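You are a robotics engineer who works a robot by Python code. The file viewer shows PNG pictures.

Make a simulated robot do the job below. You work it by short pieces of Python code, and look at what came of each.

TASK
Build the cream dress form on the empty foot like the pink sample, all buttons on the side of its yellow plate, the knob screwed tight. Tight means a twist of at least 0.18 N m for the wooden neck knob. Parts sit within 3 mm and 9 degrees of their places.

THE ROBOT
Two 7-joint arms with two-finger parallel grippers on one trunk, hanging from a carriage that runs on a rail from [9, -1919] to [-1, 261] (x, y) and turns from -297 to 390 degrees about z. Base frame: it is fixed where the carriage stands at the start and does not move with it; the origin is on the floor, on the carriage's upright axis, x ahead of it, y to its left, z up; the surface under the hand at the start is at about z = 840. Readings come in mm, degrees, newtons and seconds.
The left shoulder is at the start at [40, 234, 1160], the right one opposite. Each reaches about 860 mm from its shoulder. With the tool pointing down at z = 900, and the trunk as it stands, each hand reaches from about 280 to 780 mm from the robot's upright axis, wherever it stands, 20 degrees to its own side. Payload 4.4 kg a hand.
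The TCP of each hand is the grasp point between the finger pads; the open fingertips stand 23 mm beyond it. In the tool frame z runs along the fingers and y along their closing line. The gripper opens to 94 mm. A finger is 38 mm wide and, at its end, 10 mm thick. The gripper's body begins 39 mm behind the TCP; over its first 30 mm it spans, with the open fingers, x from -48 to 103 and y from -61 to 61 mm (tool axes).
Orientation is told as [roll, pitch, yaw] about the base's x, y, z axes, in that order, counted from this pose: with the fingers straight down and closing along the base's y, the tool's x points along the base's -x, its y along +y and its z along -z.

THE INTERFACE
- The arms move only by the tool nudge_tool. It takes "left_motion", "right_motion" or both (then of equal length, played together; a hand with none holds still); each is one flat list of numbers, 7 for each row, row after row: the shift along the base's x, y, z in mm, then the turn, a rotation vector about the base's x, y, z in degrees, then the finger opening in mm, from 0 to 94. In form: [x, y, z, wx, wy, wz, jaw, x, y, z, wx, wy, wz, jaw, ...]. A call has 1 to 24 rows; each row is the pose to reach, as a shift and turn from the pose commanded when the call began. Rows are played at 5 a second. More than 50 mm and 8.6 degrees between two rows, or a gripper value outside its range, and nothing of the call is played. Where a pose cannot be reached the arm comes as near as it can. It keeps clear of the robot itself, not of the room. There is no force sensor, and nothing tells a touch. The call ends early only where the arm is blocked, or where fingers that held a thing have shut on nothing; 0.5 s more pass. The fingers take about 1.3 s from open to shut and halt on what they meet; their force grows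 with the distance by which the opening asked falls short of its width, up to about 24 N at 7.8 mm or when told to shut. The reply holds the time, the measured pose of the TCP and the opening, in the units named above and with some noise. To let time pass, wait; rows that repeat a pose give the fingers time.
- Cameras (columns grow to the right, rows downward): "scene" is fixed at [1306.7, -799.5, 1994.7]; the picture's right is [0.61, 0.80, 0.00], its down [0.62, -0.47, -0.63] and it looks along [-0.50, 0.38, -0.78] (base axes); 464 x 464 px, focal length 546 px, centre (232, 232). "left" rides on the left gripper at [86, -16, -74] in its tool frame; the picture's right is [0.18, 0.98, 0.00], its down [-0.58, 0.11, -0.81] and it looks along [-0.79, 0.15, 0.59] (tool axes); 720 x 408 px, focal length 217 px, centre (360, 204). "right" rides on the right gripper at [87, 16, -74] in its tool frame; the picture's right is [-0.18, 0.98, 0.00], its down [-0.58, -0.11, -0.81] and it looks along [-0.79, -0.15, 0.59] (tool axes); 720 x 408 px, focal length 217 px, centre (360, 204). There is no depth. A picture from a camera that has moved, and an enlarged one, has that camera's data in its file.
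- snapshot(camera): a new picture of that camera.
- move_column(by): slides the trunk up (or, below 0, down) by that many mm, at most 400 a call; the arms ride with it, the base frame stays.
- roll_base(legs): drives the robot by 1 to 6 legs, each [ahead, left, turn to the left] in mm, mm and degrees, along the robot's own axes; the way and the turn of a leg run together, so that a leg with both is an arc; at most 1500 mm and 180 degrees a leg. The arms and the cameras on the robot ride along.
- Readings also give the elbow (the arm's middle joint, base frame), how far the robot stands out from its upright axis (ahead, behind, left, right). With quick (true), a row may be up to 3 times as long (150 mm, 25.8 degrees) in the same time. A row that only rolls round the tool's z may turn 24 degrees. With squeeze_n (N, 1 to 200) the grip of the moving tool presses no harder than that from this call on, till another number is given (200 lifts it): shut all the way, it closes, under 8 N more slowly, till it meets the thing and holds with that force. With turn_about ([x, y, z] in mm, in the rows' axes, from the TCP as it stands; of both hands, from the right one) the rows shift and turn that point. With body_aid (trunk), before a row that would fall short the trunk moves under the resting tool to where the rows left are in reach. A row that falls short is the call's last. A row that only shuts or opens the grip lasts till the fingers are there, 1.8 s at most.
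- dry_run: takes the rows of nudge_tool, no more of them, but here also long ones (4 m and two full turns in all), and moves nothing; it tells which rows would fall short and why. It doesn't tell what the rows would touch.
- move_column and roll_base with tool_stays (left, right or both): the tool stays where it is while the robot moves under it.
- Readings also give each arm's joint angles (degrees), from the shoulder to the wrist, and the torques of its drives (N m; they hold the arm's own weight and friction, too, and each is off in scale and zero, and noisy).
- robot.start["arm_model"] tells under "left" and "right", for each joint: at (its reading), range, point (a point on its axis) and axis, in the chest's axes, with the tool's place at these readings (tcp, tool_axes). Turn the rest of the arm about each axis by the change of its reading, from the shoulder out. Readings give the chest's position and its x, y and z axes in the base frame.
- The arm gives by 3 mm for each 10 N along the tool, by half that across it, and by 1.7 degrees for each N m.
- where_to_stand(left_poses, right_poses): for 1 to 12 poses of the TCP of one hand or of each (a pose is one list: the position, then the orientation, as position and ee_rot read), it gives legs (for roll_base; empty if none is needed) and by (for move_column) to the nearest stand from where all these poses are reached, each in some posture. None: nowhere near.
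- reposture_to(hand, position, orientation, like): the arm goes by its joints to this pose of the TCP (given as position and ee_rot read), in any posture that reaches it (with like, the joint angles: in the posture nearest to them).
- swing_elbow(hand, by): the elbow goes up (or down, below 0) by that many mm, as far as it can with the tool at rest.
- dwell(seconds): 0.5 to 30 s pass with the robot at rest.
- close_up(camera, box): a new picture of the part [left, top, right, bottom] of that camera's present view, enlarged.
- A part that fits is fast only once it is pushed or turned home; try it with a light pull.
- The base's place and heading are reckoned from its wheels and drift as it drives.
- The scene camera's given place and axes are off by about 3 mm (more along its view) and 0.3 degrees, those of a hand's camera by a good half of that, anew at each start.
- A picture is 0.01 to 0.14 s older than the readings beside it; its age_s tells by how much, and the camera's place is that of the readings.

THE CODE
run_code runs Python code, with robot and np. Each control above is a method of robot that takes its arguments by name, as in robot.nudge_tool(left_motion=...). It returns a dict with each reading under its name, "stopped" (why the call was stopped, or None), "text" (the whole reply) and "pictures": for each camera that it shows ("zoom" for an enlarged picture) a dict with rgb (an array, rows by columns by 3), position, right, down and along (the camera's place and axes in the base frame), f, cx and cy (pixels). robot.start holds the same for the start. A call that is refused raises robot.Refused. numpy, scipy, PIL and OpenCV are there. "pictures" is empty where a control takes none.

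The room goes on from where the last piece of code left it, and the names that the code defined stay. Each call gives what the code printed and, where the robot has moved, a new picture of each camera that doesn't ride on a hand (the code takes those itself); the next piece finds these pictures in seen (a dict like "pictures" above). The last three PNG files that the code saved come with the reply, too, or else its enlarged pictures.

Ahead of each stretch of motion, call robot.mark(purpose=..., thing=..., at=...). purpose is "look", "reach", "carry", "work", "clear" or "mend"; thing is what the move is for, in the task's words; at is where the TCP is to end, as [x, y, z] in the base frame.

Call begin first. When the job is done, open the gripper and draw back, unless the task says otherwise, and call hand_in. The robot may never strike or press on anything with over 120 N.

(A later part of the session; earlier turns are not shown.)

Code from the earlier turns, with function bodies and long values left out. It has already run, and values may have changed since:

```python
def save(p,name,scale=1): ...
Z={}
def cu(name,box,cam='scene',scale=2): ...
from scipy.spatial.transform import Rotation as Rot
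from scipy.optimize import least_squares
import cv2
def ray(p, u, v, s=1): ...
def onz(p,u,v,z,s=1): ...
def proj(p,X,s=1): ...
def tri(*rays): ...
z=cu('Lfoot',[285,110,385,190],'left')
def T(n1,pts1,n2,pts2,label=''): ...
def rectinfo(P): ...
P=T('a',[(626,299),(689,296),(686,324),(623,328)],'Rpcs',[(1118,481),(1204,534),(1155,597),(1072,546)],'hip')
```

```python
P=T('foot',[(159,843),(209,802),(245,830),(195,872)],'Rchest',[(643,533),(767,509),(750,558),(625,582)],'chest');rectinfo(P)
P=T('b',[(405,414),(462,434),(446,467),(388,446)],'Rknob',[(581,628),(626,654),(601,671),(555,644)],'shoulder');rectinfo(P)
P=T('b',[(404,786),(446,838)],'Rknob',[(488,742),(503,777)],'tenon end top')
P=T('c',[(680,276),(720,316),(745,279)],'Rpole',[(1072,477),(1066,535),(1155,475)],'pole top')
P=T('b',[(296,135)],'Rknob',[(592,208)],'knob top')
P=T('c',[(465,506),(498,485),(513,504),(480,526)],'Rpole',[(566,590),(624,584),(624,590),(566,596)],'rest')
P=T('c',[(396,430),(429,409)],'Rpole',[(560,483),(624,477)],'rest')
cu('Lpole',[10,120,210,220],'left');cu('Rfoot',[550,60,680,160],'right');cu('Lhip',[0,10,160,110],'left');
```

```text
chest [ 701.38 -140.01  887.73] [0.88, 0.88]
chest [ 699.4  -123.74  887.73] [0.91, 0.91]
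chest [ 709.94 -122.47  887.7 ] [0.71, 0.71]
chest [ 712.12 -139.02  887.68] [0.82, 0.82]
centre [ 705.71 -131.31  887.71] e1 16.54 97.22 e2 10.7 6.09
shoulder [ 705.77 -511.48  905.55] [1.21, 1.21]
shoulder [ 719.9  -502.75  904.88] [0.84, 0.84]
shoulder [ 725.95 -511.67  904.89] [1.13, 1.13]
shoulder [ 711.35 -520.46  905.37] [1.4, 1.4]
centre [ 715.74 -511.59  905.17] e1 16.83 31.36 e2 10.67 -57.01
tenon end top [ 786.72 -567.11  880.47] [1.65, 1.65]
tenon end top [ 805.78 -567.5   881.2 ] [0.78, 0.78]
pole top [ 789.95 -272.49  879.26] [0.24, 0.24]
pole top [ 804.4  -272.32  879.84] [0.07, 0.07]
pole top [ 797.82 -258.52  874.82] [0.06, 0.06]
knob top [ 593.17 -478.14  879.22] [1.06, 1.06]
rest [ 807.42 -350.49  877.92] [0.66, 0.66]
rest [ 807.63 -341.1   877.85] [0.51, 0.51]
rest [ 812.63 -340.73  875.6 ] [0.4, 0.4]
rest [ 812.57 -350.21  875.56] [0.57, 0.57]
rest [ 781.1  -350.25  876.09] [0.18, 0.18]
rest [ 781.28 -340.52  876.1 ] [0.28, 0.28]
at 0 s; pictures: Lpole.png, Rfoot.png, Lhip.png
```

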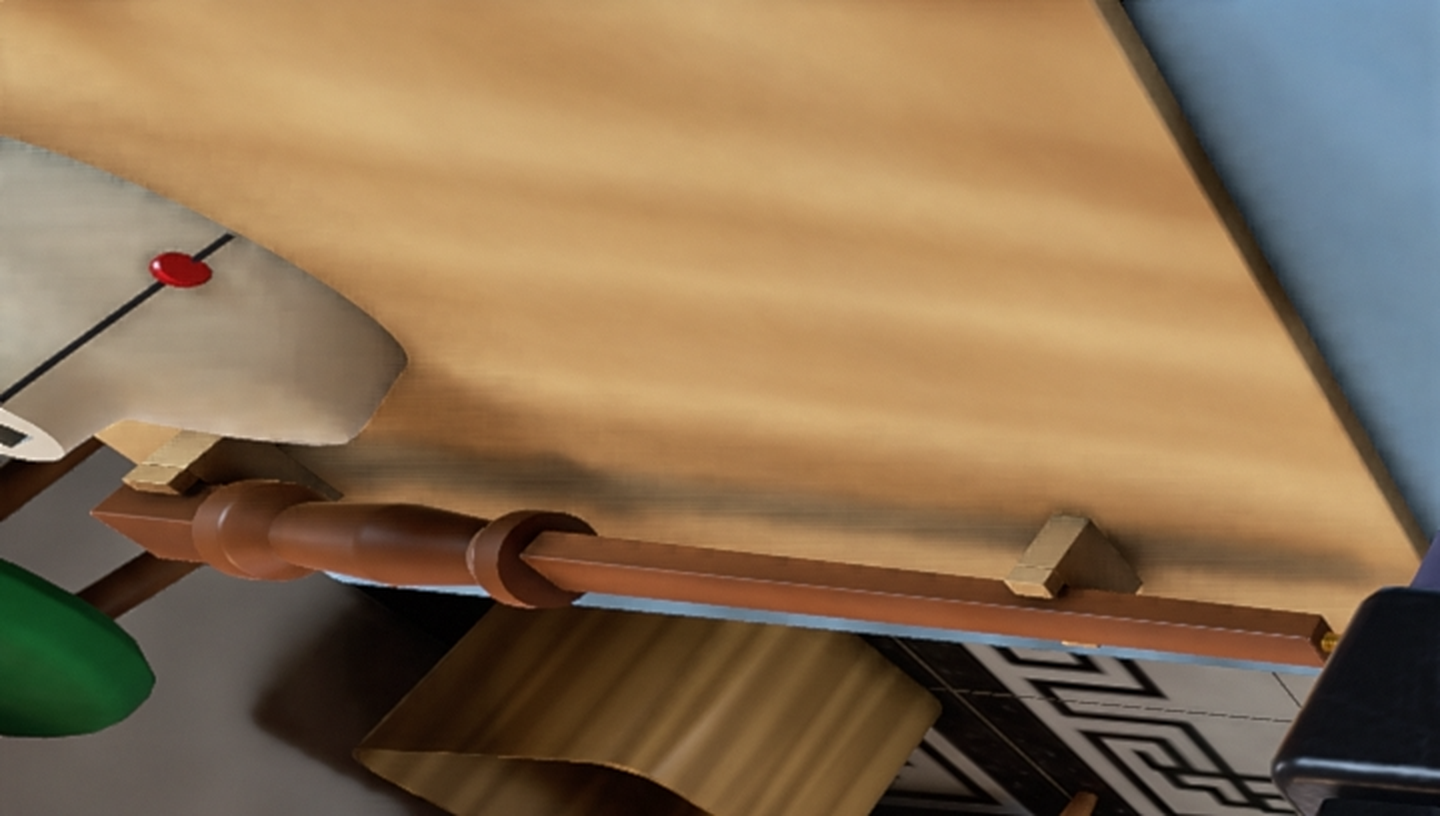

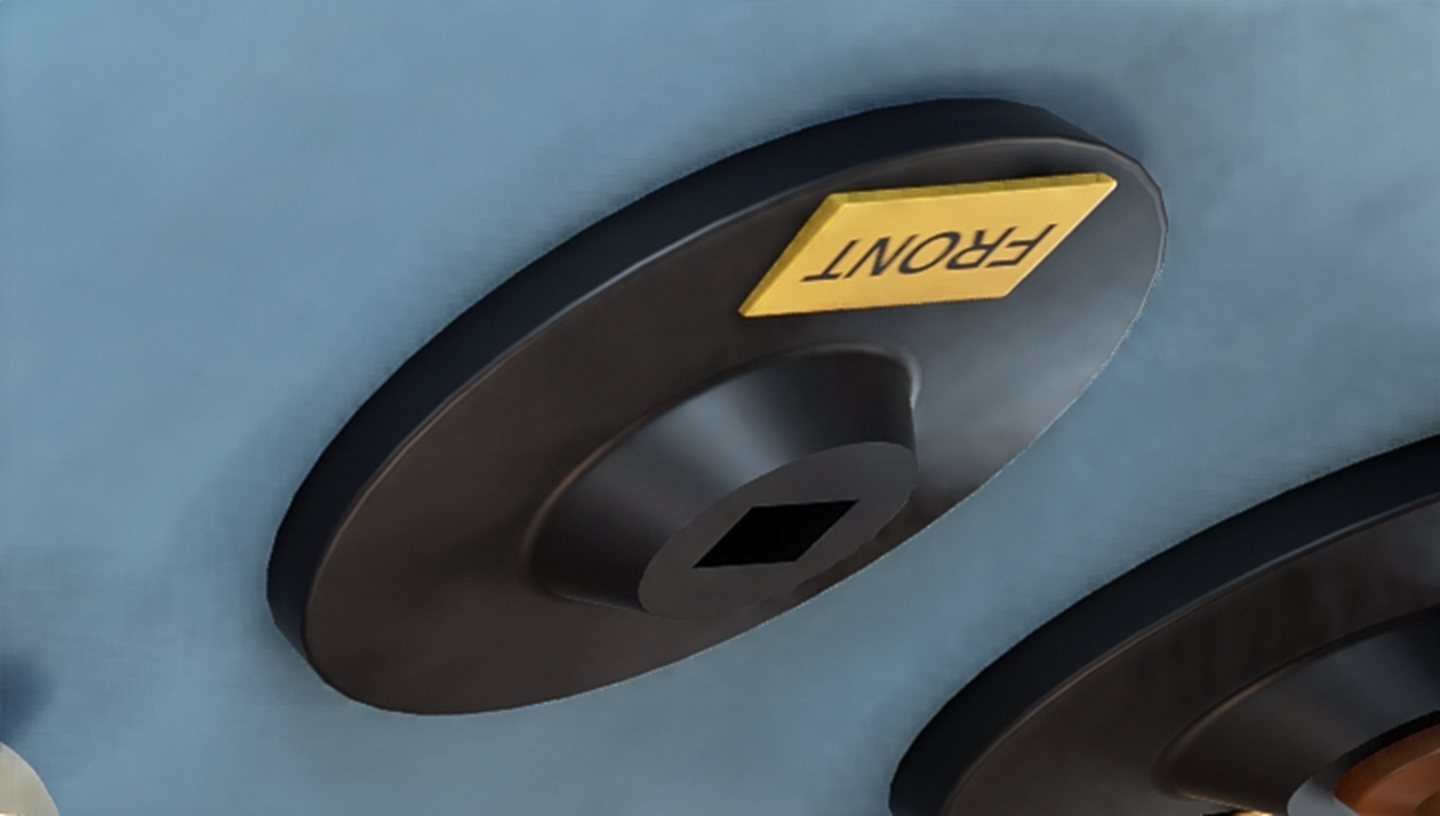

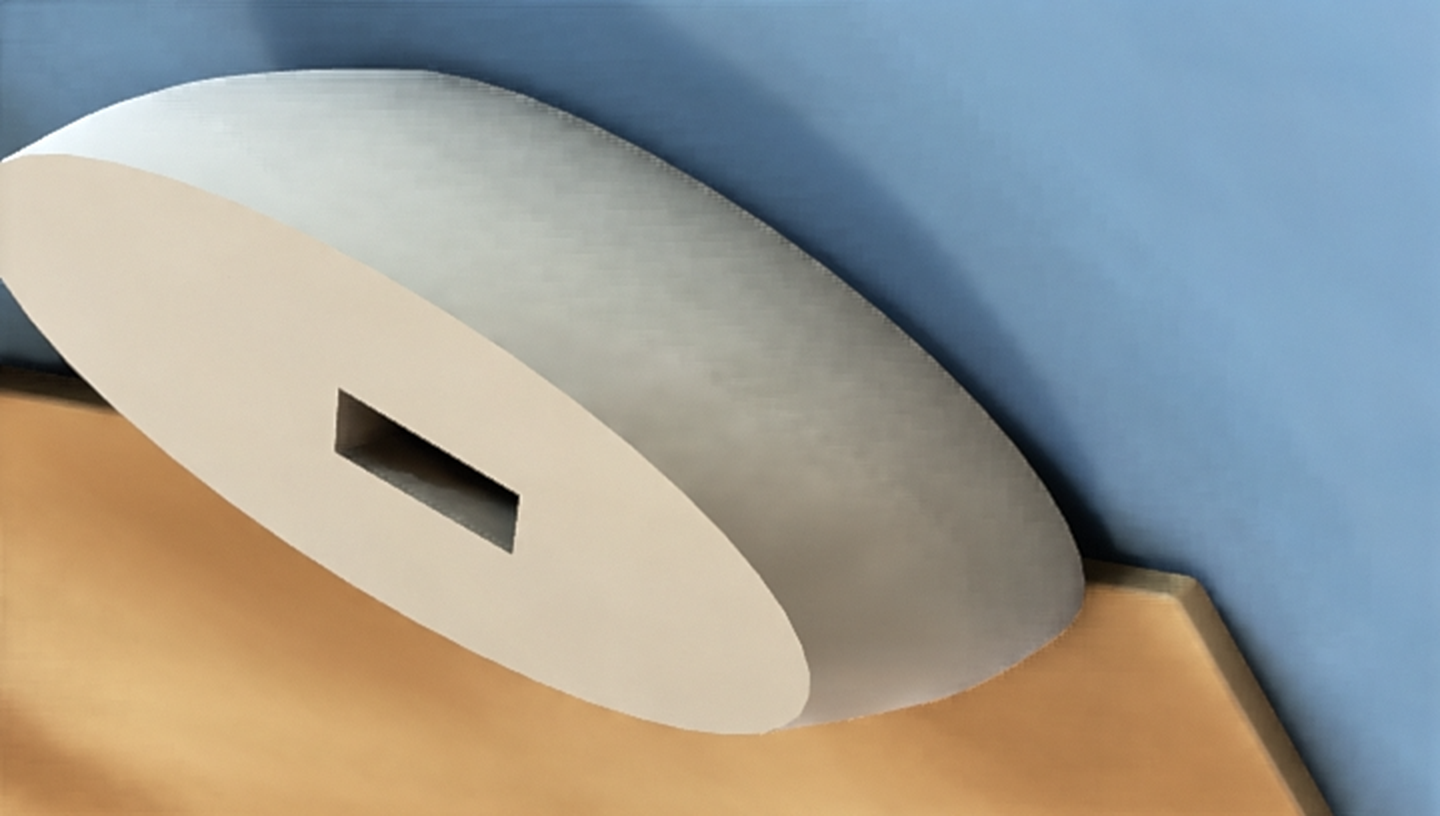

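```python
for n in Z: print(n,Z[n]['position'],Z[n]['along']*100,Z[n]['right']*100,Z[n]['f'],Z[n]['cx'],Z[n]['cy'])
cu('hR',[90,60,200,170]);cu('hL',[245,20,345,120]);cu('all',[0,0,464,464])
```

```text
a [1306.7 -799.5 1994.7] [-50.03  38.06 -77.77] [60.55 79.59  0.  ] 2667.9 473.8 217.3
b [1306.7 -799.5 1994.7] [-50.03  38.06 -77.77] [60.55 79.59  0.  ] 2304.1 451.3 -118.1
c [1306.7 -799.5 1994.7] [-50.03  38.06 -77.77] [60.55 79.59  0.  ] 2816.1 113.4 -144.4
left0 [ 361.2   20.3 1157.4] [ 79.29  14.98 -59.07] [-18.53  98.27   0.05] 216.9 360.0 204.0
right0 [ 337.5 -380.9 1205.2] [ 79.25 -14.92 -59.13] [18.41 98.29 -0.12] 216.9 360.0 204.0
s [1306.7 -799.5 1994.7] [-50.03  38.06 -77.77] [60.55 79.59  0.  ] 1949.6 -364.1 524.7
Lfoot [ 361.2   20.3 1157.4] [ 79.29  14.98 -59.07] [-18.53  98.27   0.05] 1105.9 487.5 479.4
Rpcs [ 337.5 -380.9 1205.2] [ 79.25 -14.92 -59.13] [18.41 98.29 -0.12] 1040.9 192.0 763.2
foot [1306.7 -799.5 1994.7] [-50.03  38.06 -77.77] [60.55 79.59  0.  ] 3249.4 -285.5 398.6
Rknob [ 337.5 -380.9 1205.2] [ 79.25 -14.92 -59.13] [18.41 98.29 -0.12] 931.3 402.9 339.3
Rpole [ 337.5 -380.9 1205.2] [ 79.25 -14.92 -59.13] [18.41 98.29 -0.12] 1734.8 -80.0 276.0
Rchest [ 337.5 -380.9 1205.2] [ 79.25 -14.92 -59.13] [18.41 98.29 -0.12] 1474.6 -694.0 503.2
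Lpole [ 361.2   20.3 1157.4] [ 79.29  14.98 -59.07] [-18.53  98.27   0.05] 780.7 1260.0 326.4
Rfoot [ 337.5 -380.9 1205.2] [ 79.25 -14.92 -59.13] [18.41 98.29 -0.12] 884.8 -680.4 587.5
Lhip [ 361.2   20.3 1157.4] [ 79.29  14.98 -59.07] [-18.53  98.27   0.05] 884.8 1468.8 791.5
at 0 s; pictures: hR.png, hL.png, all.png
```

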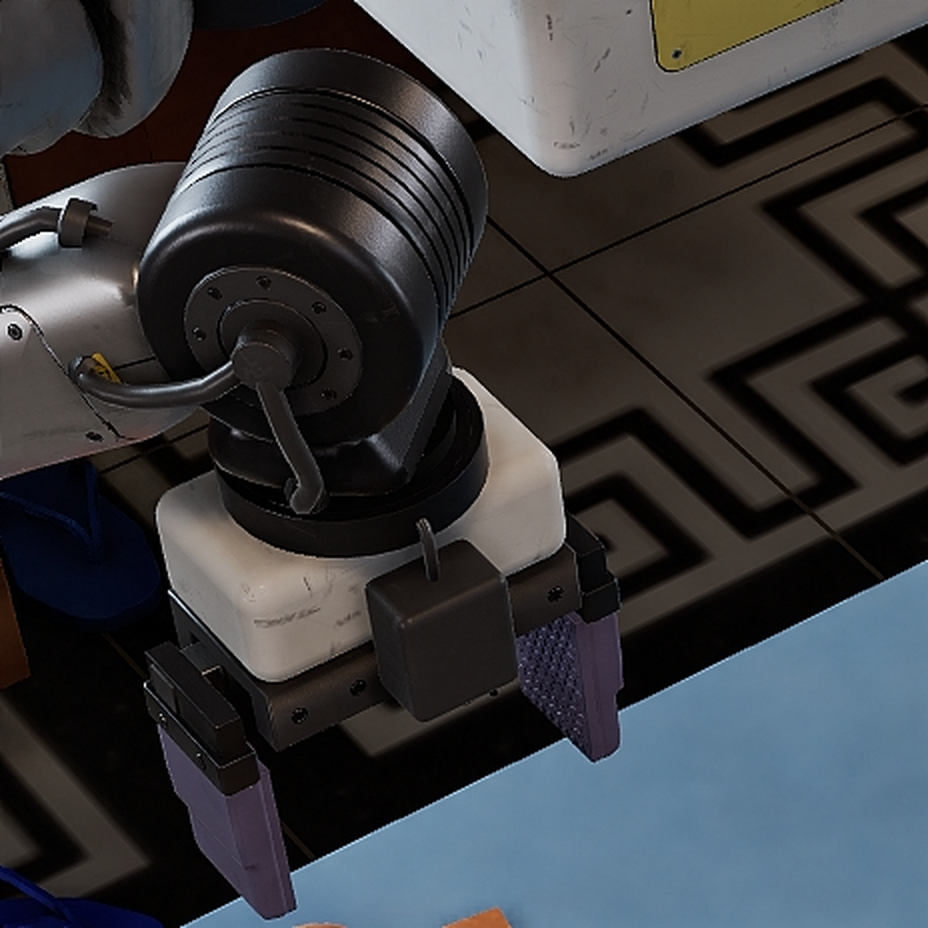

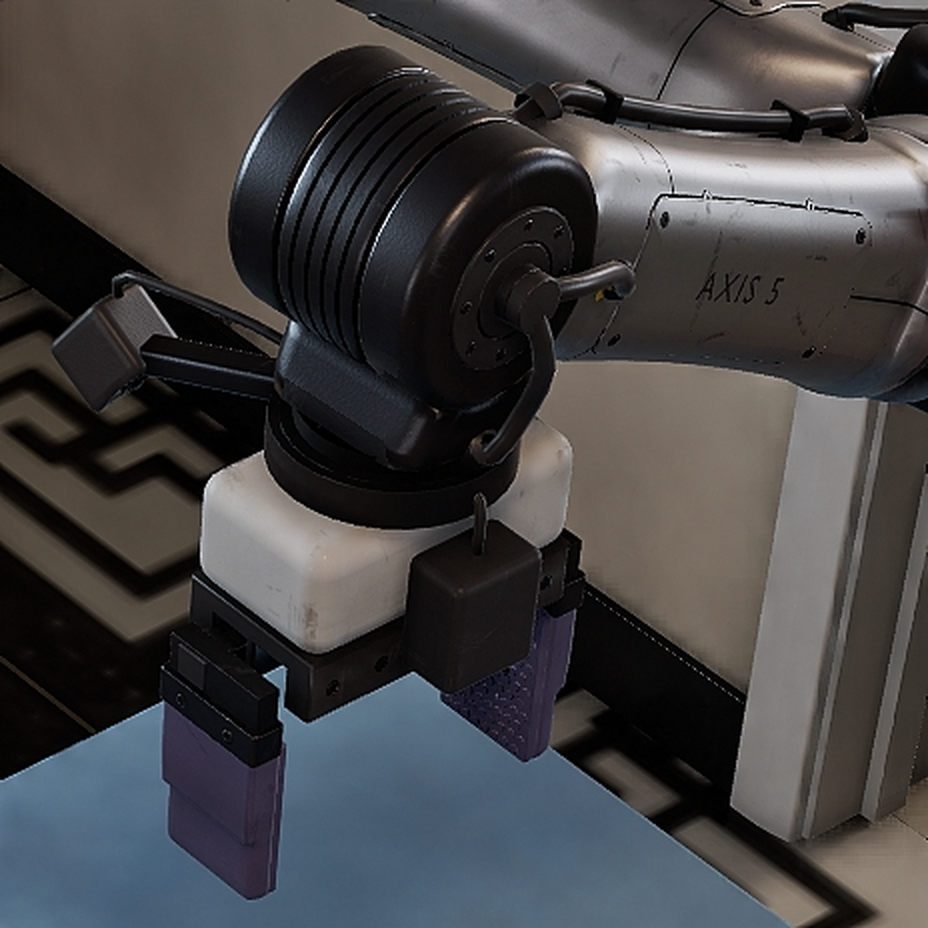

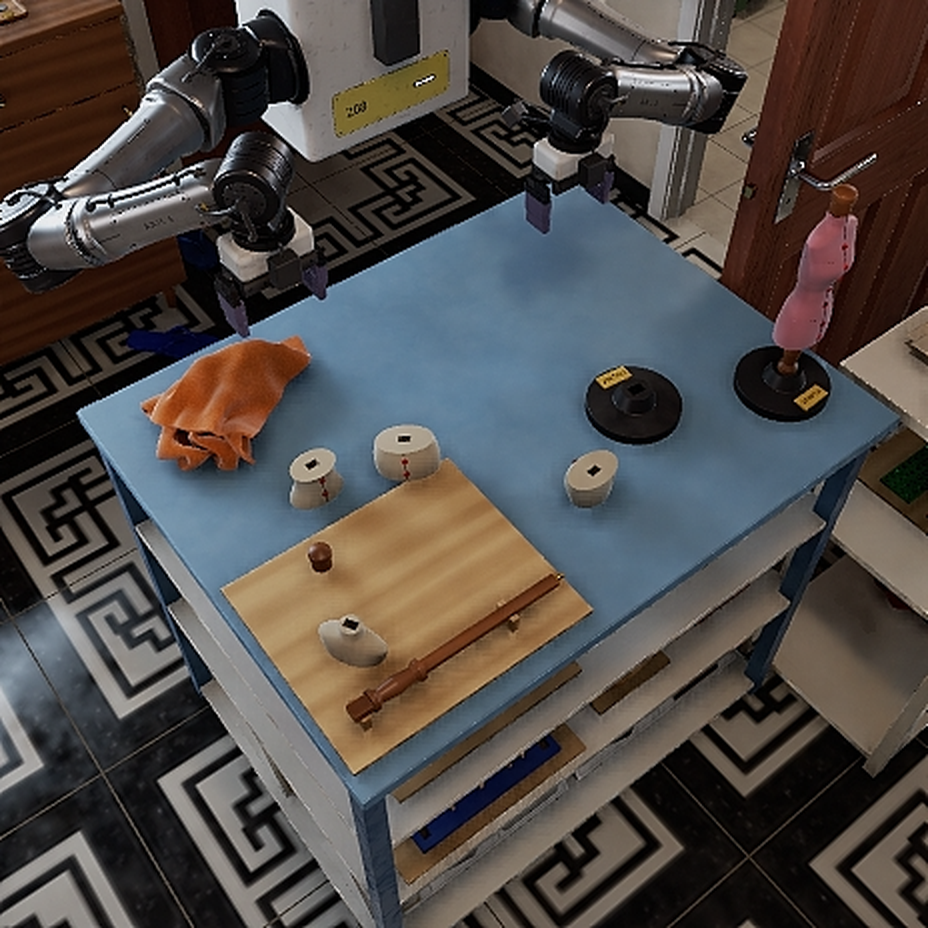

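```python
from scipy.ndimage import map_coordinates, gaussian_filter
from PIL import ImageDraw
def edge_pts(p,a,b,s=2,w=3.0,trim=0.18,n=None,sig=0.7):
    img=gaussian_filter(np.asarray(p['rgb']).astype(float),(sig,sig,0))
    a=np.array(a,float)/s;b=np.array(b,float)/s
    L=np.linalg.norm(b-a);t=(b-a)/L;nn=np.array([-t[1],t[0]])
    n=n or max(6,int(L*(1-2*trim)))
    offs=np.arange(-w,w+1e-6,0.1);out=[]
    for f in np.linspace(trim,1-trim,n):
        q=a+(b-a)*f+offs[:,None]*nn
        pr=np.stack([map_coordinates(img[...,c],[q[:,1]-.5,q[:,0]-.5],order=1,mode='nearest') for c in range(3)],1)
        g=np.linalg.norm(pr[10:]-pr[:-10],axis=1);o=offs[5:-5]
        k=g.argmax();m=(abs(o-o[k])<1.3)
        ww=np.clip(g[m]-0.5*g[k],0,None)
        out.append(a+(b-a)*f+nn*(ww@o[m])/ww.sum())
    return np.array(out)*s
def fitline(P):
    for i in range(3):
        c=P.mean(0);u,sv,vt=np.linalg.svd(P-c);n=vt[1];r=abs((P-c)@n)
        if i<2: P=P[r<=max(2.0*r.std()+r.mean(),0.2)]
    return np.array([n[0],n[1],-n@c])
def refine_poly(p,pts,s=2,w=2.5):
    pts=np.array(pts,float)
    for it in range(2):
        Ls=[fitline(edge_pts(p,pts[i],pts[(i+1)%len(pts)],s,w)) for i in range(len(pts))]
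        new=[]
        for i in range(len(pts)):
            x=np.cross(Ls[i-1],Ls[i]);new.append(x[:2]/x[2])
        pts=np.array(new)
    return pts
raw={('foot','foot'):[(400,349),(471,315),(508,354),(437,390)],('Lfoot','foot'):[(629,555),(748,580),(731,637),(615,613)],('Rfoot','foot'):[(752,507),(860,500),(796,561),(691,568)],
('a','waist'):[(169,439),(222,408),(245,433),(192,464)],('Rpcs','waist'):[(261,430),(373,404),(388,476),(280,501)],
('a','hip'):[(626,299),(689,296),(686,324),(623,328)],('Rpcs','hip'):[(1118,481),(1204,534),(1155,597),(1072,546)],('Lhip','hip'):[(339,388),(520,495),(513,554),(335,451)],
('foot','chest'):[(159,843),(209,802),(245,830),(195,872)],('Rchest','chest'):[(643,533),(767,509),(750,558),(625,582)],
('b','sh'):[(405,414),(462,434),(446,467),(388,446)],('Rknob','sh'):[(581,628),(626,654),(601,671),(555,644)]}
ref={}
for k,v in raw.items():
    ref[k]=refine_poly(Z[k[0]],v);print(k,(ref[k]-v).ravel())
cu('Rf',[180,100,560,315],'right');cu('Lf',[160,100,540,315],'left');cu('Ldoor',[480,0,720,280],'left');
```

```text
('foot', 'foot') [-0.52  0.49 -0.48  0.71  1.16  1.16  0.73 -0.91]
('Lfoot', 'foot') [-0.11  0.09  0.43  0.41 -0.03  0.91  0.64  0.59]
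('Rfoot', 'foot') [ 0.72  0.32 -0.64  0.04 -0.97  0.42  1.11  0.27]
('a', 'waist') [-0.38  1.02 -0.84  0.84 -0.88  0.41 -0.55  0.63]
('Rpcs', 'waist') [ 0.51  0.36 -0.8   0.94  0.32  0.83  0.15  0.07]
('a', 'hip') [ 0.74  1.86 -0.46  0.78 -0.19  0.73  0.72 -0.01]
('Rpcs', 'hip') [ 0.26  0.6  -0.2  -0.13  0.68  0.71 -0.75  1.24]
('Lhip', 'hip') [-0.23  0.36 -0.66  0.75 -0.58  0.95 -0.11  1.1 ]
('foot', 'chest') [-1.04  1.08  0.75  0.28  1.51  0.29 -0.04 -0.06]
('Rchest', 'chest') [-0.15  0.9   0.59  0.99 -0.77  1.01  1.23 -1.13]
('b', 'sh') [ 0.44  0.56 -0.54  0.45 -2.06 -0.42  0.55  0.63]
('Rknob', 'sh') [ 0.4   0.73  0.78  2.18 -1.19  0.46 -0.21  0.02]
at 0 s; pictures: Rf.png, Lf.png, Ldoor.png
```

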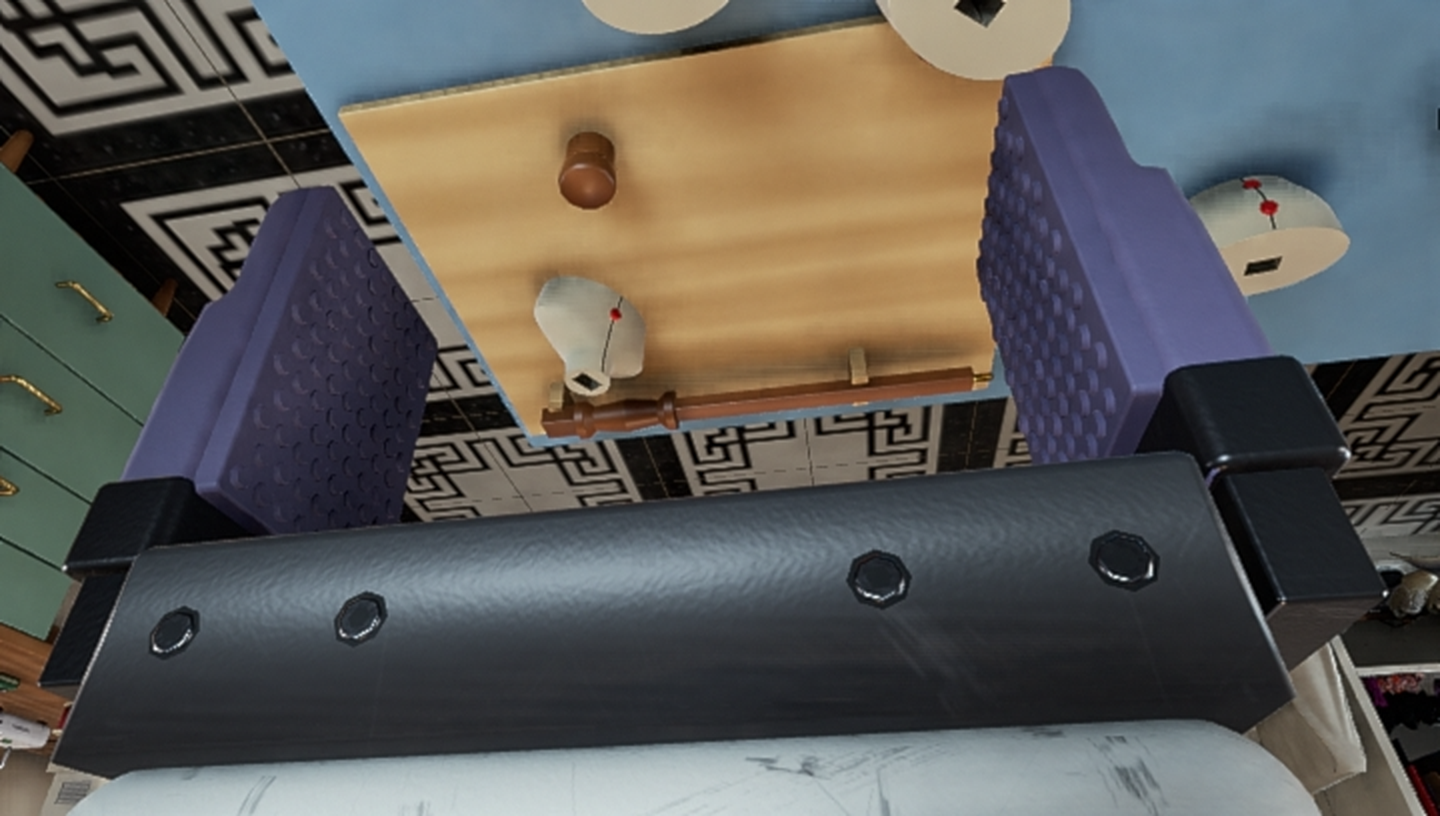

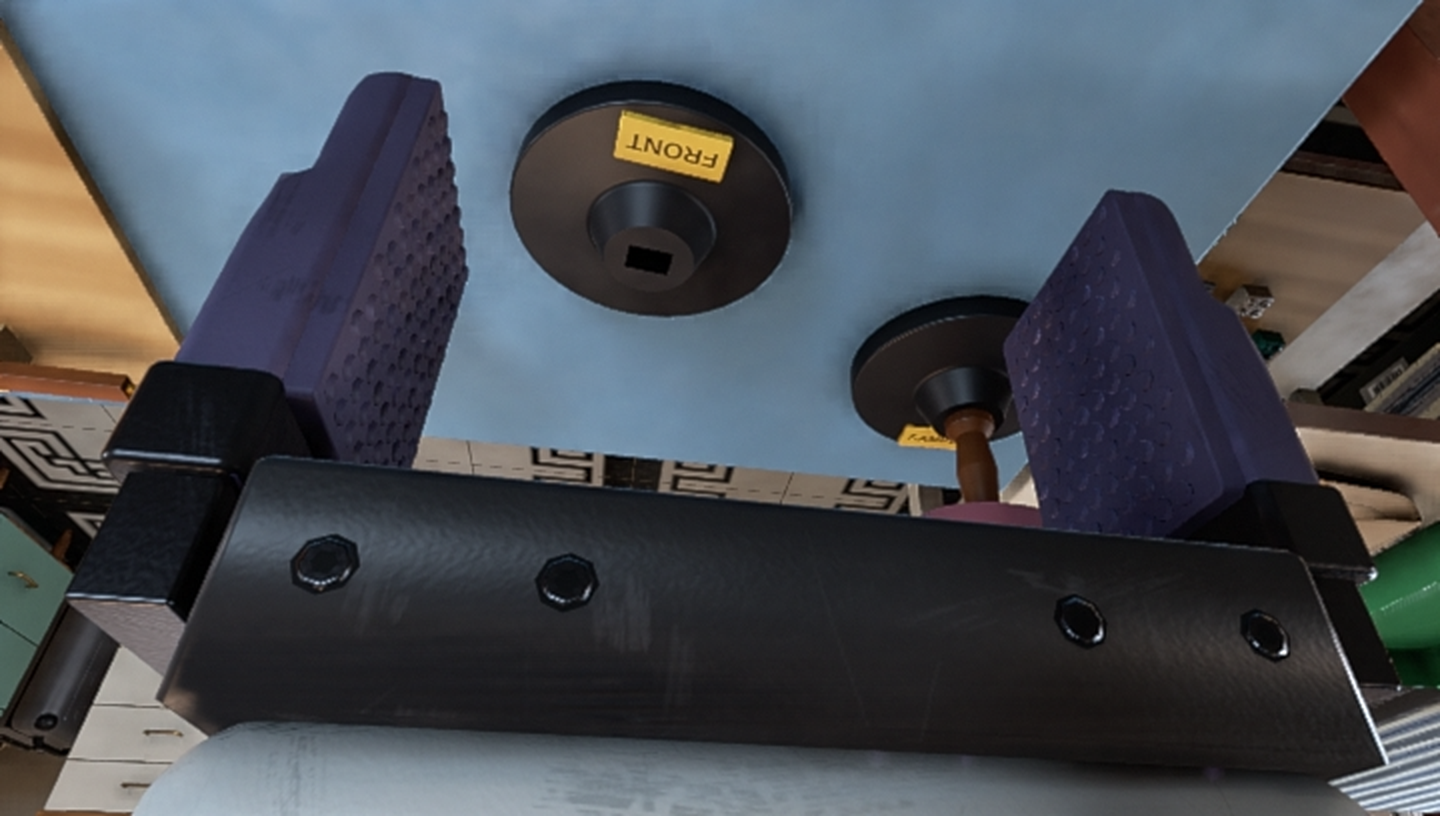

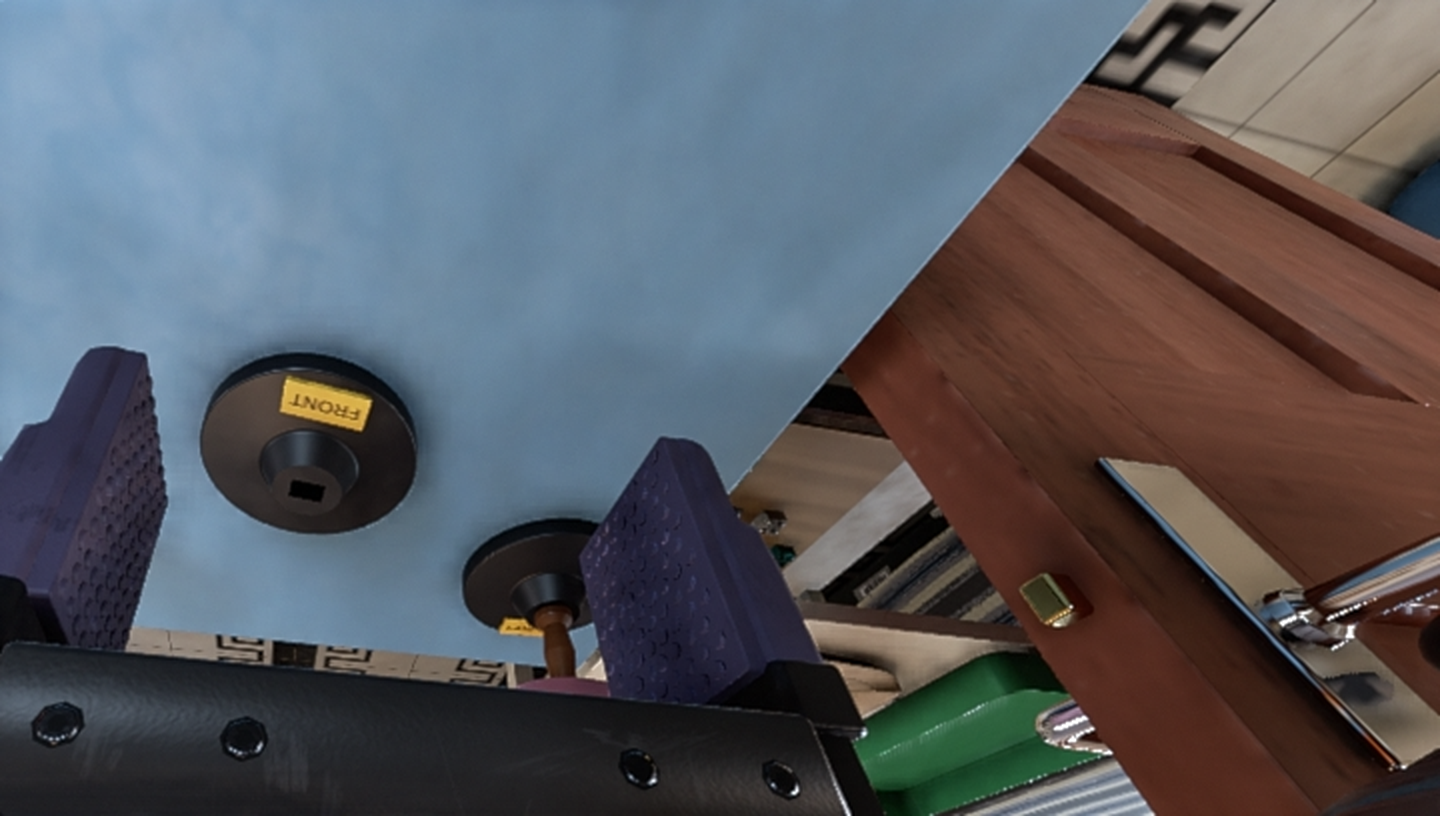

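```python
for i in range(4):
    for h in ['right','left']:
        r=robot.snapshot(camera=h)
        print(r.keys() if i==0 else '',r['text'],r['pictures'][h]['position'],r['pictures'][h]['along']*100)
print([m for m in dir(robot) if not m.startswith('_')])
r=robot.dry_run(right_motion=[0,0,-10,0,0,0,94]);print(r)
```

```text
dict_keys(['stopped', 'text', 'taken', 'pictures']) taken [ 337.5 -380.9 1205.2] [ 79.25 -14.92 -59.13]
dict_keys(['stopped', 'text', 'taken', 'pictures']) taken [ 361.2   20.3 1157.4] [ 79.29  14.98 -59.07]
 taken [ 337.5 -380.9 1205.2] [ 79.25 -14.92 -59.13]
 taken [ 361.2   20.3 1157.4] [ 79.29  14.98 -59.07]
 taken [ 337.5 -380.9 1205.2] [ 79.25 -14.92 -59.13]
 taken [ 361.2   20.3 1157.4] [ 79.29  14.98 -59.07]
 taken [ 337.5 -380.9 1205.2] [ 79.25 -14.92 -59.13]
 taken [ 361.2   20.3 1157.4] [ 79.29  14.98 -59.07]
['Refused', 'start']
{'stopped': None, 'text': 'every row is in reach', 'every row is in reach': '', 'pictures': {}}
at 0 s; pictures: scene
```

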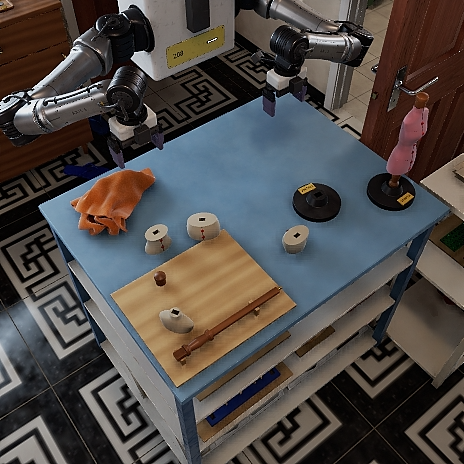

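```python
R0=np.diag([-1.,1,-1])
def Rtool(rpy): return Rot.from_euler('xyz',rpy,degrees=True).as_matrix()@R0
def rpy_of(R): return Rot.from_matrix(R@R0.T).as_euler('xyz',degrees=True)
def camR(p):
    M=np.stack([p['right'],p['down'],p['along']],1);u,s,vt=np.linalg.svd(M);return u@vt
for h in ['left','right']:
    Rt=Rtool(robot.start[h+'_ee_rot']);p=Z[h+'0']
    print(h,Rt.T@(p['position']-robot.start[h+'_position']));print((Rt.T@camR(p)).T*100)
MOUNT={'left':(R0.T@camR(Z['left0']),np.array([86.1,-16.2,-74.2])),'right':(R0.T@camR(Z['right0']),np.array([87.2,16.4,-73.6]))}
CAM={n:('left' if n[0]=='L' or n=='left0' else 'right' if n[0]=='R' or n=='right0' else 'scene') for n in Z}
SHOT={n:0 for n in Z}
POSE={}
def pose_from_cam(h,p):
    Rm,tm=MOUNT[h];Rt=camR(p)@Rm.T;return Rt,np.array(p['position'])-Rt@tm
for h in MOUNT: POSE[(h,0)]=pose_from_cam(h,Z[h+'0']);print(POSE[(h,0)][1])
# generic least squares with named parameter blocks
PAR={};PRI={};OBS=[]
def addpar(n,v,sig=None):
    PAR[n]=np.array(v,float).ravel()
    if sig is not None: PRI[n]=(PAR[n].copy(),np.broadcast_to(np.array(sig,float),PAR[n].shape).copy())
def rv(v): return Rot.from_rotvec(np.radians(v)).as_matrix()
def rv(v): return cv2.Rodrigues(np.radians(np.array(v,float)))[0]
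addpar('scene',np.zeros(6),[.3,.3,.3,3,3,6])
for h in MOUNT:
    addpar(h,np.zeros(6),[.18,.18,.18,1.8,1.8,3]);addpar(('n',h,0),np.zeros(6),[.06,.06,.06,.6,.6,.6])
def toolpose(P,h,k):
    Rt,t=POSE[(h,k)];n=P.get(('n',h,k),np.zeros(6))
    return rv(n[:3])@Rt,t+n[3:]
def campose(P,name):
    c=CAM[name];d=P[c]
    if c=='scene': Rc,o=camR(Z[name]),np.array(Z[name]['position'])
    else:
        Rt,t=toolpose(P,c,SHOT[name]);Rc=Rt@MOUNT[c][0];o=t+Rt@MOUNT[c][1]
    return Rc@rv(d[:3]),o+Rc@d[3:]
def C(name,P=None):
    Rc,o=campose(P or PAR,name);q=dict(Z[name]);q.update(position=o,right=Rc[:,0],down=Rc[:,1],along=Rc[:,2]);return q
def obs(name,fn,uv,sig=1.0,tag=''): OBS.append((name,fn,np.array(uv,float),sig,tag))
def solve(free=None,verbose=True,obsl=None):
    obsl=obsl if obsl is not None else OBS
    keys=list(free or PAR);idx=np.cumsum([0]+[len(PAR[k]) for k in keys])
    def un(x):
        P=dict(PAR)
        for i,k in enumerate(keys):P[k]=x[idx[i]:idx[i+1]]
        return P
    def one(P,o,cc):
        name,fn,uv,sig,tag=o
        if name is None: return np.ravel(fn(P))/sig
        if name not in cc: cc[name]=C(name,P)
        q=proj(cc[name],fn(P),2)
        if tag.startswith('line'):
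            t=q[1]-q[0];n=np.array([-t[1],t[0]])/np.linalg.norm(t);return (uv-q[0])@n/sig
        return (q-uv).ravel()/sig
    def res(x):
        P=un(x);cc={}
        return np.concatenate([one(P,o,cc) for o in obsl]+[(P[k]-PRI[k][0])/PRI[k][1] for k in keys if k in PRI])
    s=least_squares(res,np.concatenate([PAR[k] for k in keys]),method='lm')
    PAR.update(un(s.x));cov=np.linalg.pinv(s.jac.T@s.jac);sd=np.sqrt(np.diag(cov))
    global SD;SD={k:sd[idx[i]:idx[i+1]] for i,k in enumerate(keys)}
    if verbose:
        for o in obsl: print(o[0],o[4],'rms px',np.sqrt(np.mean((one(PAR,o,{})*o[3])**2)).round(2),end=' | ')
        print()
def rectpts(pose,a,b,z=0):
    # pose: x,y,z,yaw,tiltx,tilty ; a along local x (short), b along local y
    Rr=rv([pose[4],pose[5],0])@rv([0,0,pose[3]])
    return pose[:3]+np.array([[-a/2,-b/2,z],[-a/2,b/2,z],[a/2,b/2,z],[a/2,-b/2,z]])@Rr.T
addpar('hole',[10.7,16.7],1);addpar('fhole',[14.4,20.4],1)
big=1e3
for n,v in dict(foot=[631,18,884,-5.5],waist=[485,-418,900,2],hip=[521,-300,899,-38],chest=[706,-131,888,6.5],sh=[716,-511,905,-58]).items():
    addpar(n,v+[0,0],[big]*4+([big]*2 if n=='hip' else [.02]*2))
for (pn,on),uv in ref.items():
    obs(pn,lambda P,on=on:rectpts(P[on],*P['fhole' if on=='foot' else 'hole']),uv,0.8,on)
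addpar('plate',[583,22.7,865,-5.5,0,0],[big]*4+[.02]*2);addpar('plsz',[21.3,47])
for pn,uv in {'foot':[(212,289),(372,215),(427,268),(265,345)],'Lfoot':[(610,207),(907,279),(874,385),(588,318)],'Rfoot':[(837,204),(1118,183),(1003,297),(746,317)]}.items():
    obs(pn,lambda P:rectpts(P['plate'],*P['plsz']),uv,2,'plate')
obs(None,lambda P:P['plate'][3]-P['foot'][3],[0],.02,'yaw')
def wp(n,X,d,sig=1.5):
    addpar(n,X)
    for pn,uv in d.items(): obs(pn,lambda P,n=n:P[n],uv,sig,n)
wp('ptop1',[790,-272,879],{'c':(680,276),'Rpole':(1072,477),'Lpole':(1308,638)},2)
wp('ten1',[787,-567,880],{'b':(404,786),'Rknob':(488,742),'Lpole':(90,514)},2)
wp('rest1',[781,-350,876],{'c':(396,430),'Rpole':(560,483),'Lpole':(1004,581)},2)
wp('latch',[600,400,1050],{'s':(286,80),'Ldoor':(1043,598)},4)
wp('dplate',[600,450,1000],{'s':(381,194),'Ldoor':(1106,459)},5)
# gripper features
addpar('scr',[27,-45,42,24]);addpar('rail',[26,-39,50,-58],[big,.4,big,big]);addpar('tip',[18,47,23],[2,.3,.5])
def tl(P,h,k,X):
    Rt,t=toolpose(P,h,k);return t+np.array(X)@Rt.T
def screws(P,sx=1):
    s=P['scr'];return np.array([[sx*s[0],y,s[1]] for y in (-s[2],-s[3],s[3],s[2])])
def rail(P,sx=1):
    s=P['rail'];return np.array([[sx*s[0],-s[2],s[1]],[sx*s[0],s[2],s[1]],[sx*s[0],-s[2],s[3]],[sx*s[0],s[2],s[3]]])
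def tips(P):
    s=P['tip'];return np.array([[s[0],-s[1],s[2]],[-s[0],-s[1],s[2]],[s[0],s[1],s[2]],[-s[0],s[1],s[2]]])
obs('Rf',lambda P:tl(P,'right',0,screws(P)),[(174,632),(360,618),(879,578),(1124,560)],1,'scr')
obs('Lf',lambda P:tl(P,'left',0,screws(P)),[(325,562),(567,582),(1081,621),(1265,635)],1,'scr')
obs('Rf',lambda P:tl(P,'right',0,rail(P)),[(148,547),(1192,452),(52,762),(1294,697)],3,'rail')
obs('Lf',lambda P:tl(P,'left',0,rail(P)),[(256,457),(1298,551),(157,697),(1389,763)],3,'rail')
obs('Rf',lambda P:tl(P,'right',0,tips(P)),[(331,186),(438,343),(1005,76),(977,268)],3,'tips')
obs('Lf',lambda P:tl(P,'left',0,tips(P)),[(439,80),(467,272),(1109,190),(1004,346)],3,'tips')
obs('hR',lambda P:tl(P,'right',0,screws(P,-1)[[0,1,3]]),[(299,714),(358,688),(555,594)],1.5,'scr')
obs('hL',lambda P:tl(P,'left',0,screws(P,-1)[[0,1,3]]),[(334,687),(381,663),(546,582)],1.5,'scr')
obs('hR',lambda P:tl(P,'right',0,rail(P,-1)[[0,2]]),[(278,749),(272,688)],3,'rail')
obs('hL',lambda P:tl(P,'left',0,rail(P,-1)[[0,2]]),[(308,722),(312,657)],3,'rail')
solve()
for k in PAR: print(k,PAR[k],SD[k])
```

```text
left [ 86.5 -16.3 -74.9]
[[ 18.53  98.27  -0.05]
 [-58.05  10.9  -80.69]
 [-79.29  14.98  59.06]]
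right [ 87.5   17.97 -72.53]
[[-18.41  98.29  -0.05]
 [-58.13 -10.93 -80.63]
 [-79.26 -14.82  59.15]]
[ 447.3   36.5 1083.2]
[ 424.7 -397.3 1131.6]
foot foot rms px 0.36 | Lfoot foot rms px 0.29 | Rfoot foot rms px 0.37 | a waist rms px 0.08 | Rpcs waist rms px 0.17 | a hip rms px 0.47 | Rpcs hip rms px 0.22 | Lhip hip rms px 0.27 | foot chest rms px 0.15 | Rchest chest rms px 0.35 | b sh rms px 0.22 | Rknob sh rms px 0.44 | foot plate rms px 1.08 | Lfoot plate rms px 1.1 | Rfoot plate rms px 2.22 | None yaw rms px 0.0 | c ptop1 rms px 1.01 | Rpole ptop1 rms px 0.56 | Lpole ptop1 rms px 0.59 | b ten1 rms px 0.77 | Rknob ten1 rms px 1.92 | Lpole ten1 rms px 1.14 | c rest1 rms px 0.72 | Rpole rest1 rms px 0.62 | Lpole rest1 rms px 0.39 | s latch rms px 0.69 | Ldoor latch rms px 0.59 | s dplate rms px 8.84 | Ldoor dplate rms px 9.41 | Rf scr rms px 0.27 | Lf scr rms px 0.5 | Rf rail rms px 2.59 | Lf rail rms px 2.09 | Rf tips rms px 1.88 | Lf tips rms px 1.64 | hR scr rms px 1.05 | hL scr rms px 0.64 | hR rail rms px 4.36 | hL rail rms px 4.08 | 
scene [-0.21  0.17 -0.09  1.22 -1.31  0.68] [0.08 0.07 0.08 1.69 1.92 2.56]
left [ 0.08 -0.09 -0.12 -1.47 -1.26 -0.91] [0.1  0.08 0.05 0.13 0.32 0.36]
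('n', 'left', 0) [ 0.02  0.   -0.02 -0.12 -0.22 -0.29] [0.05 0.06 0.05 0.51 0.57 0.48]
right [-0.03  0.06  0.16  1.14  0.18  0.21] [0.1  0.08 0.05 0.14 0.32 0.35]
('n', 'right', 0) [0.01 0.01 0.01 0.13 0.15 0.26] [0.05 0.06 0.05 0.5  0.56 0.48]
hole [10.72 16.75] [0.06 0.05]
fhole [14.58 20.47] [0.1 0.1]
foot [635.61  18.12 880.41  -5.89   0.     0.  ] [0.79 0.67 0.8  0.18 0.02 0.02]
waist [ 488.8  -416.29  895.13    1.93    0.     -0.  ] [0.71 0.64 0.75 0.31 0.02 0.02]
hip [ 525.19 -296.57  894.58  -37.29   -0.07   -7.77] [0.68 0.54 0.73 0.23 0.42 0.5 ]
chest [ 710.87 -127.43  885.28    6.43    0.      0.  ] [0.85 0.61 0.8  0.33 0.02 0.02]
sh [ 720.57 -509.98  902.96  -59.08    0.      0.  ] [0.96 0.83 0.82 0.51 0.02 0.02]
plate [587.    23.05 860.58  -5.88  -0.    -0.  ] [0.77 0.67 0.83 0.18 0.02 0.02]
plsz [21.45 47.78] [0.21 0.24]
ptop1 [ 795.24 -269.72  877.11] [1.04 0.72 0.93]
ten1 [ 791.44 -565.67  878.95] [1.15 1.01 1.02]
rest1 [ 786.37 -347.78  873.8 ] [1.05 0.76 0.93]
latch [ 520.21  326.66 1000.73] [1.41 2.27 1.91]
dplate [512.53 429.51 894.24] [1.85 3.48 3.18]
scr [ 26.09 -47.9   38.96  21.41] [0.24 0.35 0.18 0.1 ]
rail [ 25.29 -38.98  46.66 -57.94] [0.31 0.33 0.24 0.36]
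tip [18.19 47.47 22.93] [0.2  0.18 0.37]
at 0 s; pictures: none, as the robot has not moved
```

```python
OBS[:]=[o for o in OBS if o[4]!='dplate'];PAR.pop('dplate');solve(verbose=False)
for k in ['scene','left','right','foot','waist','hip','chest','sh']: print(k,PAR[k])
def tr(*a): return tri(*[ray(C(n),u,v,2) for n,u,v in a])
def onplane(n,uv,p0,nrm):
    out=[]
    for u,v in uv:
        o,d=ray(C(n),u,v,2);out.append(o+d*((np.array(p0)-o)@nrm)/(d@nrm))
    return np.array(out)
ez=np.array([0,0,1.])
print('board corner top',tr(('a',867,404),('Lhip',1179,597)),'bottom L',)
X,_=tr(('a',867,404),('Lhip',1179,597))
o,d=ray(C('Lhip'),1194,576,2);t=((X-o)[:2]@d[:2])/(d[:2]@d[:2]);print(o+d*t)
print('board far corner',tr(('c',892,462),('Rpole',1130,522)))
print('table far right corner',tr(('all',366,808),('Rknob',468,797)))
print('table corners',onplane('all',[(77,410),(366,808),(903,421),(580,186)],[0,0,840],ez))
print('cloth',onplane('all',[(140,405),(160,458),(190,470),(256,467),(285,395),(312,358),(245,350)],[0,0,850],ez))
print('doorframe',onplane('all',[(665,222),(697,205),(640,190)],[0,0,0],ez))
def frame(pose): return rv([pose[4],pose[5],0])@rv([0,0,pose[3]]),pose[:3]
def loc(n,X):
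    Rr,c=frame(PAR[n]);return (X-c)@Rr
def top(n,pn,uv):
    Rr,c=frame(PAR[n]);L=loc(n,onplane(pn,uv,c,Rr[:,2]))
    f=lambda q:np.sqrt(((L[:,0]-q[2])/q[0])**2+(L[:,1]/q[1])**2)-1
    s=least_squares(f,[25,35,0]);print(n,'top ellipse bx,ay,cx',s.x,'res',np.abs(s.fun).max()*30)
def seam(n,pn,uv):
    Rr,c=frame(PAR[n]);print(n,'seam',loc(n,onplane(pn,uv,c,Rr[:,1]))[:,[0,2]].tolist().__repr__()[:0]);print(loc(n,onplane(pn,uv,c,Rr[:,1]))[:,[0,2]].T)
top('waist','Rpcs',[(116,465),(350,288),(542,430),(305,612),(160,362),(500,340),(480,550),(170,568)])
top('hip','Rpcs',[(906,505),(1125,325),(1368,540),(1150,729),(965,385),(1290,390),(1020,690)])
top('chest','foot',[(46,875),(250,715),(344,790),(120,762),(300,885),(320,735),(200,927)])
seam('waist','a',[(260,496),(257,517),(262,545),(271,579),(284,623)])
seam('chest','Rchest',[(740,411),(727,365),(719,333),(707,305),(690,280),(667,262),(655,250),(615,231)])
seam('sh','Lpole',[(0,401),(80,342),(160,286),(181,269),(232,236)])
seam('sh','Rknob',[(626,625),(630,585),(640,540),(655,495),(670,457)])
# sample
print('sample plate',onplane('s',[(450,823),(528,766),(570,797),(492,856)],[0,0,PAR['plate'][2]],ez))
```

```text
scene [-0.22  0.17 -0.08  1.35 -1.58  0.43]
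left [ 0.09 -0.09 -0.12 -1.48 -1.26 -0.94]
right [-0.03  0.06  0.16  1.14  0.18  0.18]
foot [635.65  18.16 880.28  -5.89   0.     0.  ]
waist [ 488.79 -416.33  895.04    1.93    0.     -0.  ]
hip [ 525.19 -296.58  894.48  -37.29   -0.06   -7.76]
chest [ 710.92 -127.42  885.17    6.43    0.      0.  ]
sh [ 720.59 -510.03  902.9   -59.08    0.      0.  ]
board corner top (array([ 554.01, -247.3 ,  846.86]), [0.38, 0.38]) bottom L
[ 553.66 -247.55  840.85]
board far corner (array([ 851.79, -248.94,  847.26]), [0.12, 0.12])
table far right corner (array([ 884.72, -607.11,  835.2 ]), [1.32, 1.32])
table corners [[ 164.35 -608.59  840.  ]
 [ 886.98 -606.69  840.  ]
 [ 881.88  304.52  840.  ]
 [ 207.79  292.73  840.  ]]
cloth [[ 218.83 -535.84  850.  ]
 [ 321.98 -558.27  850.  ]
 [ 364.77 -536.    850.  ]
 [ 413.58 -463.11  850.  ]
 [ 325.34 -363.84  850.  ]
 [ 286.68 -294.34  850.  ]
 [ 213.63 -363.83  850.  ]]
doorframe [[-319.98 1169.89    0.  ]
 [-319.77 1297.39   -0.  ]
 [-470.47 1213.47    0.  ]]
waist top ellipse bx,ay,cx [23.5  31.87  0.83] res 0.3852417888163928
hip top ellipse bx,ay,cx [26.93 38.49 -0.05] res 0.318379526141509
chest top ellipse bx,ay,cx [24.5  39.72 -2.41] res 3.095698088820815
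waist seam 
[[ 24.72  21.2   21.5   23.54  26.97]
 [ -0.9  -13.39 -25.21 -38.09 -54.19]]
chest seam 
[[-27.33 -30.53 -32.97 -34.11 -33.87 -31.49 -30.56 -24.53]
 [ -1.22  -7.59 -11.82 -16.65 -22.46 -29.25 -33.07 -44.55]]
sh seam 
[[-15.44 -16.29 -23.56 -20.64 -31.22]
 [ -0.76 -19.87 -36.55 -43.9  -51.68]]
sh seam 
[[-13.51 -13.99 -16.81 -21.75 -26.95]
 [ -1.63 -15.05 -29.38 -42.9  -53.94]]
sample plate [[772.91 193.91 860.44]
 [770.91 241.63 860.44]
 [792.12 242.09 860.44]
 [794.54 193.89 860.44]]
at 0 s; pictures: none, as the robot has not moved
```

```python
_cu=cu
K=0
def cu(name,box,cam='scene',scale=2,show=True):
    z=robot.close_up(camera=cam,box=[float(b) for b in box])['pictures']['zoom']; Z[name]=z
    if show: save(z,name+'.png',scale)
    CAM[name]=cam;SHOT[name]=K
    if cam!='scene' and (cam,K) not in POSE:
        POSE[(cam,K)]=pose_from_cam(cam,z);addpar(('n',cam,K),np.zeros(6),[.06,.06,.06,.6,.6,.6])
    return z
cu('ptip',[255,270,295,310]);cu('pten',[168,322,218,372]);cu('Rten',[318,192,372,222],'right');
```

```text
at 0 s; pictures: ptip.png, pten.png, Rten.png
```

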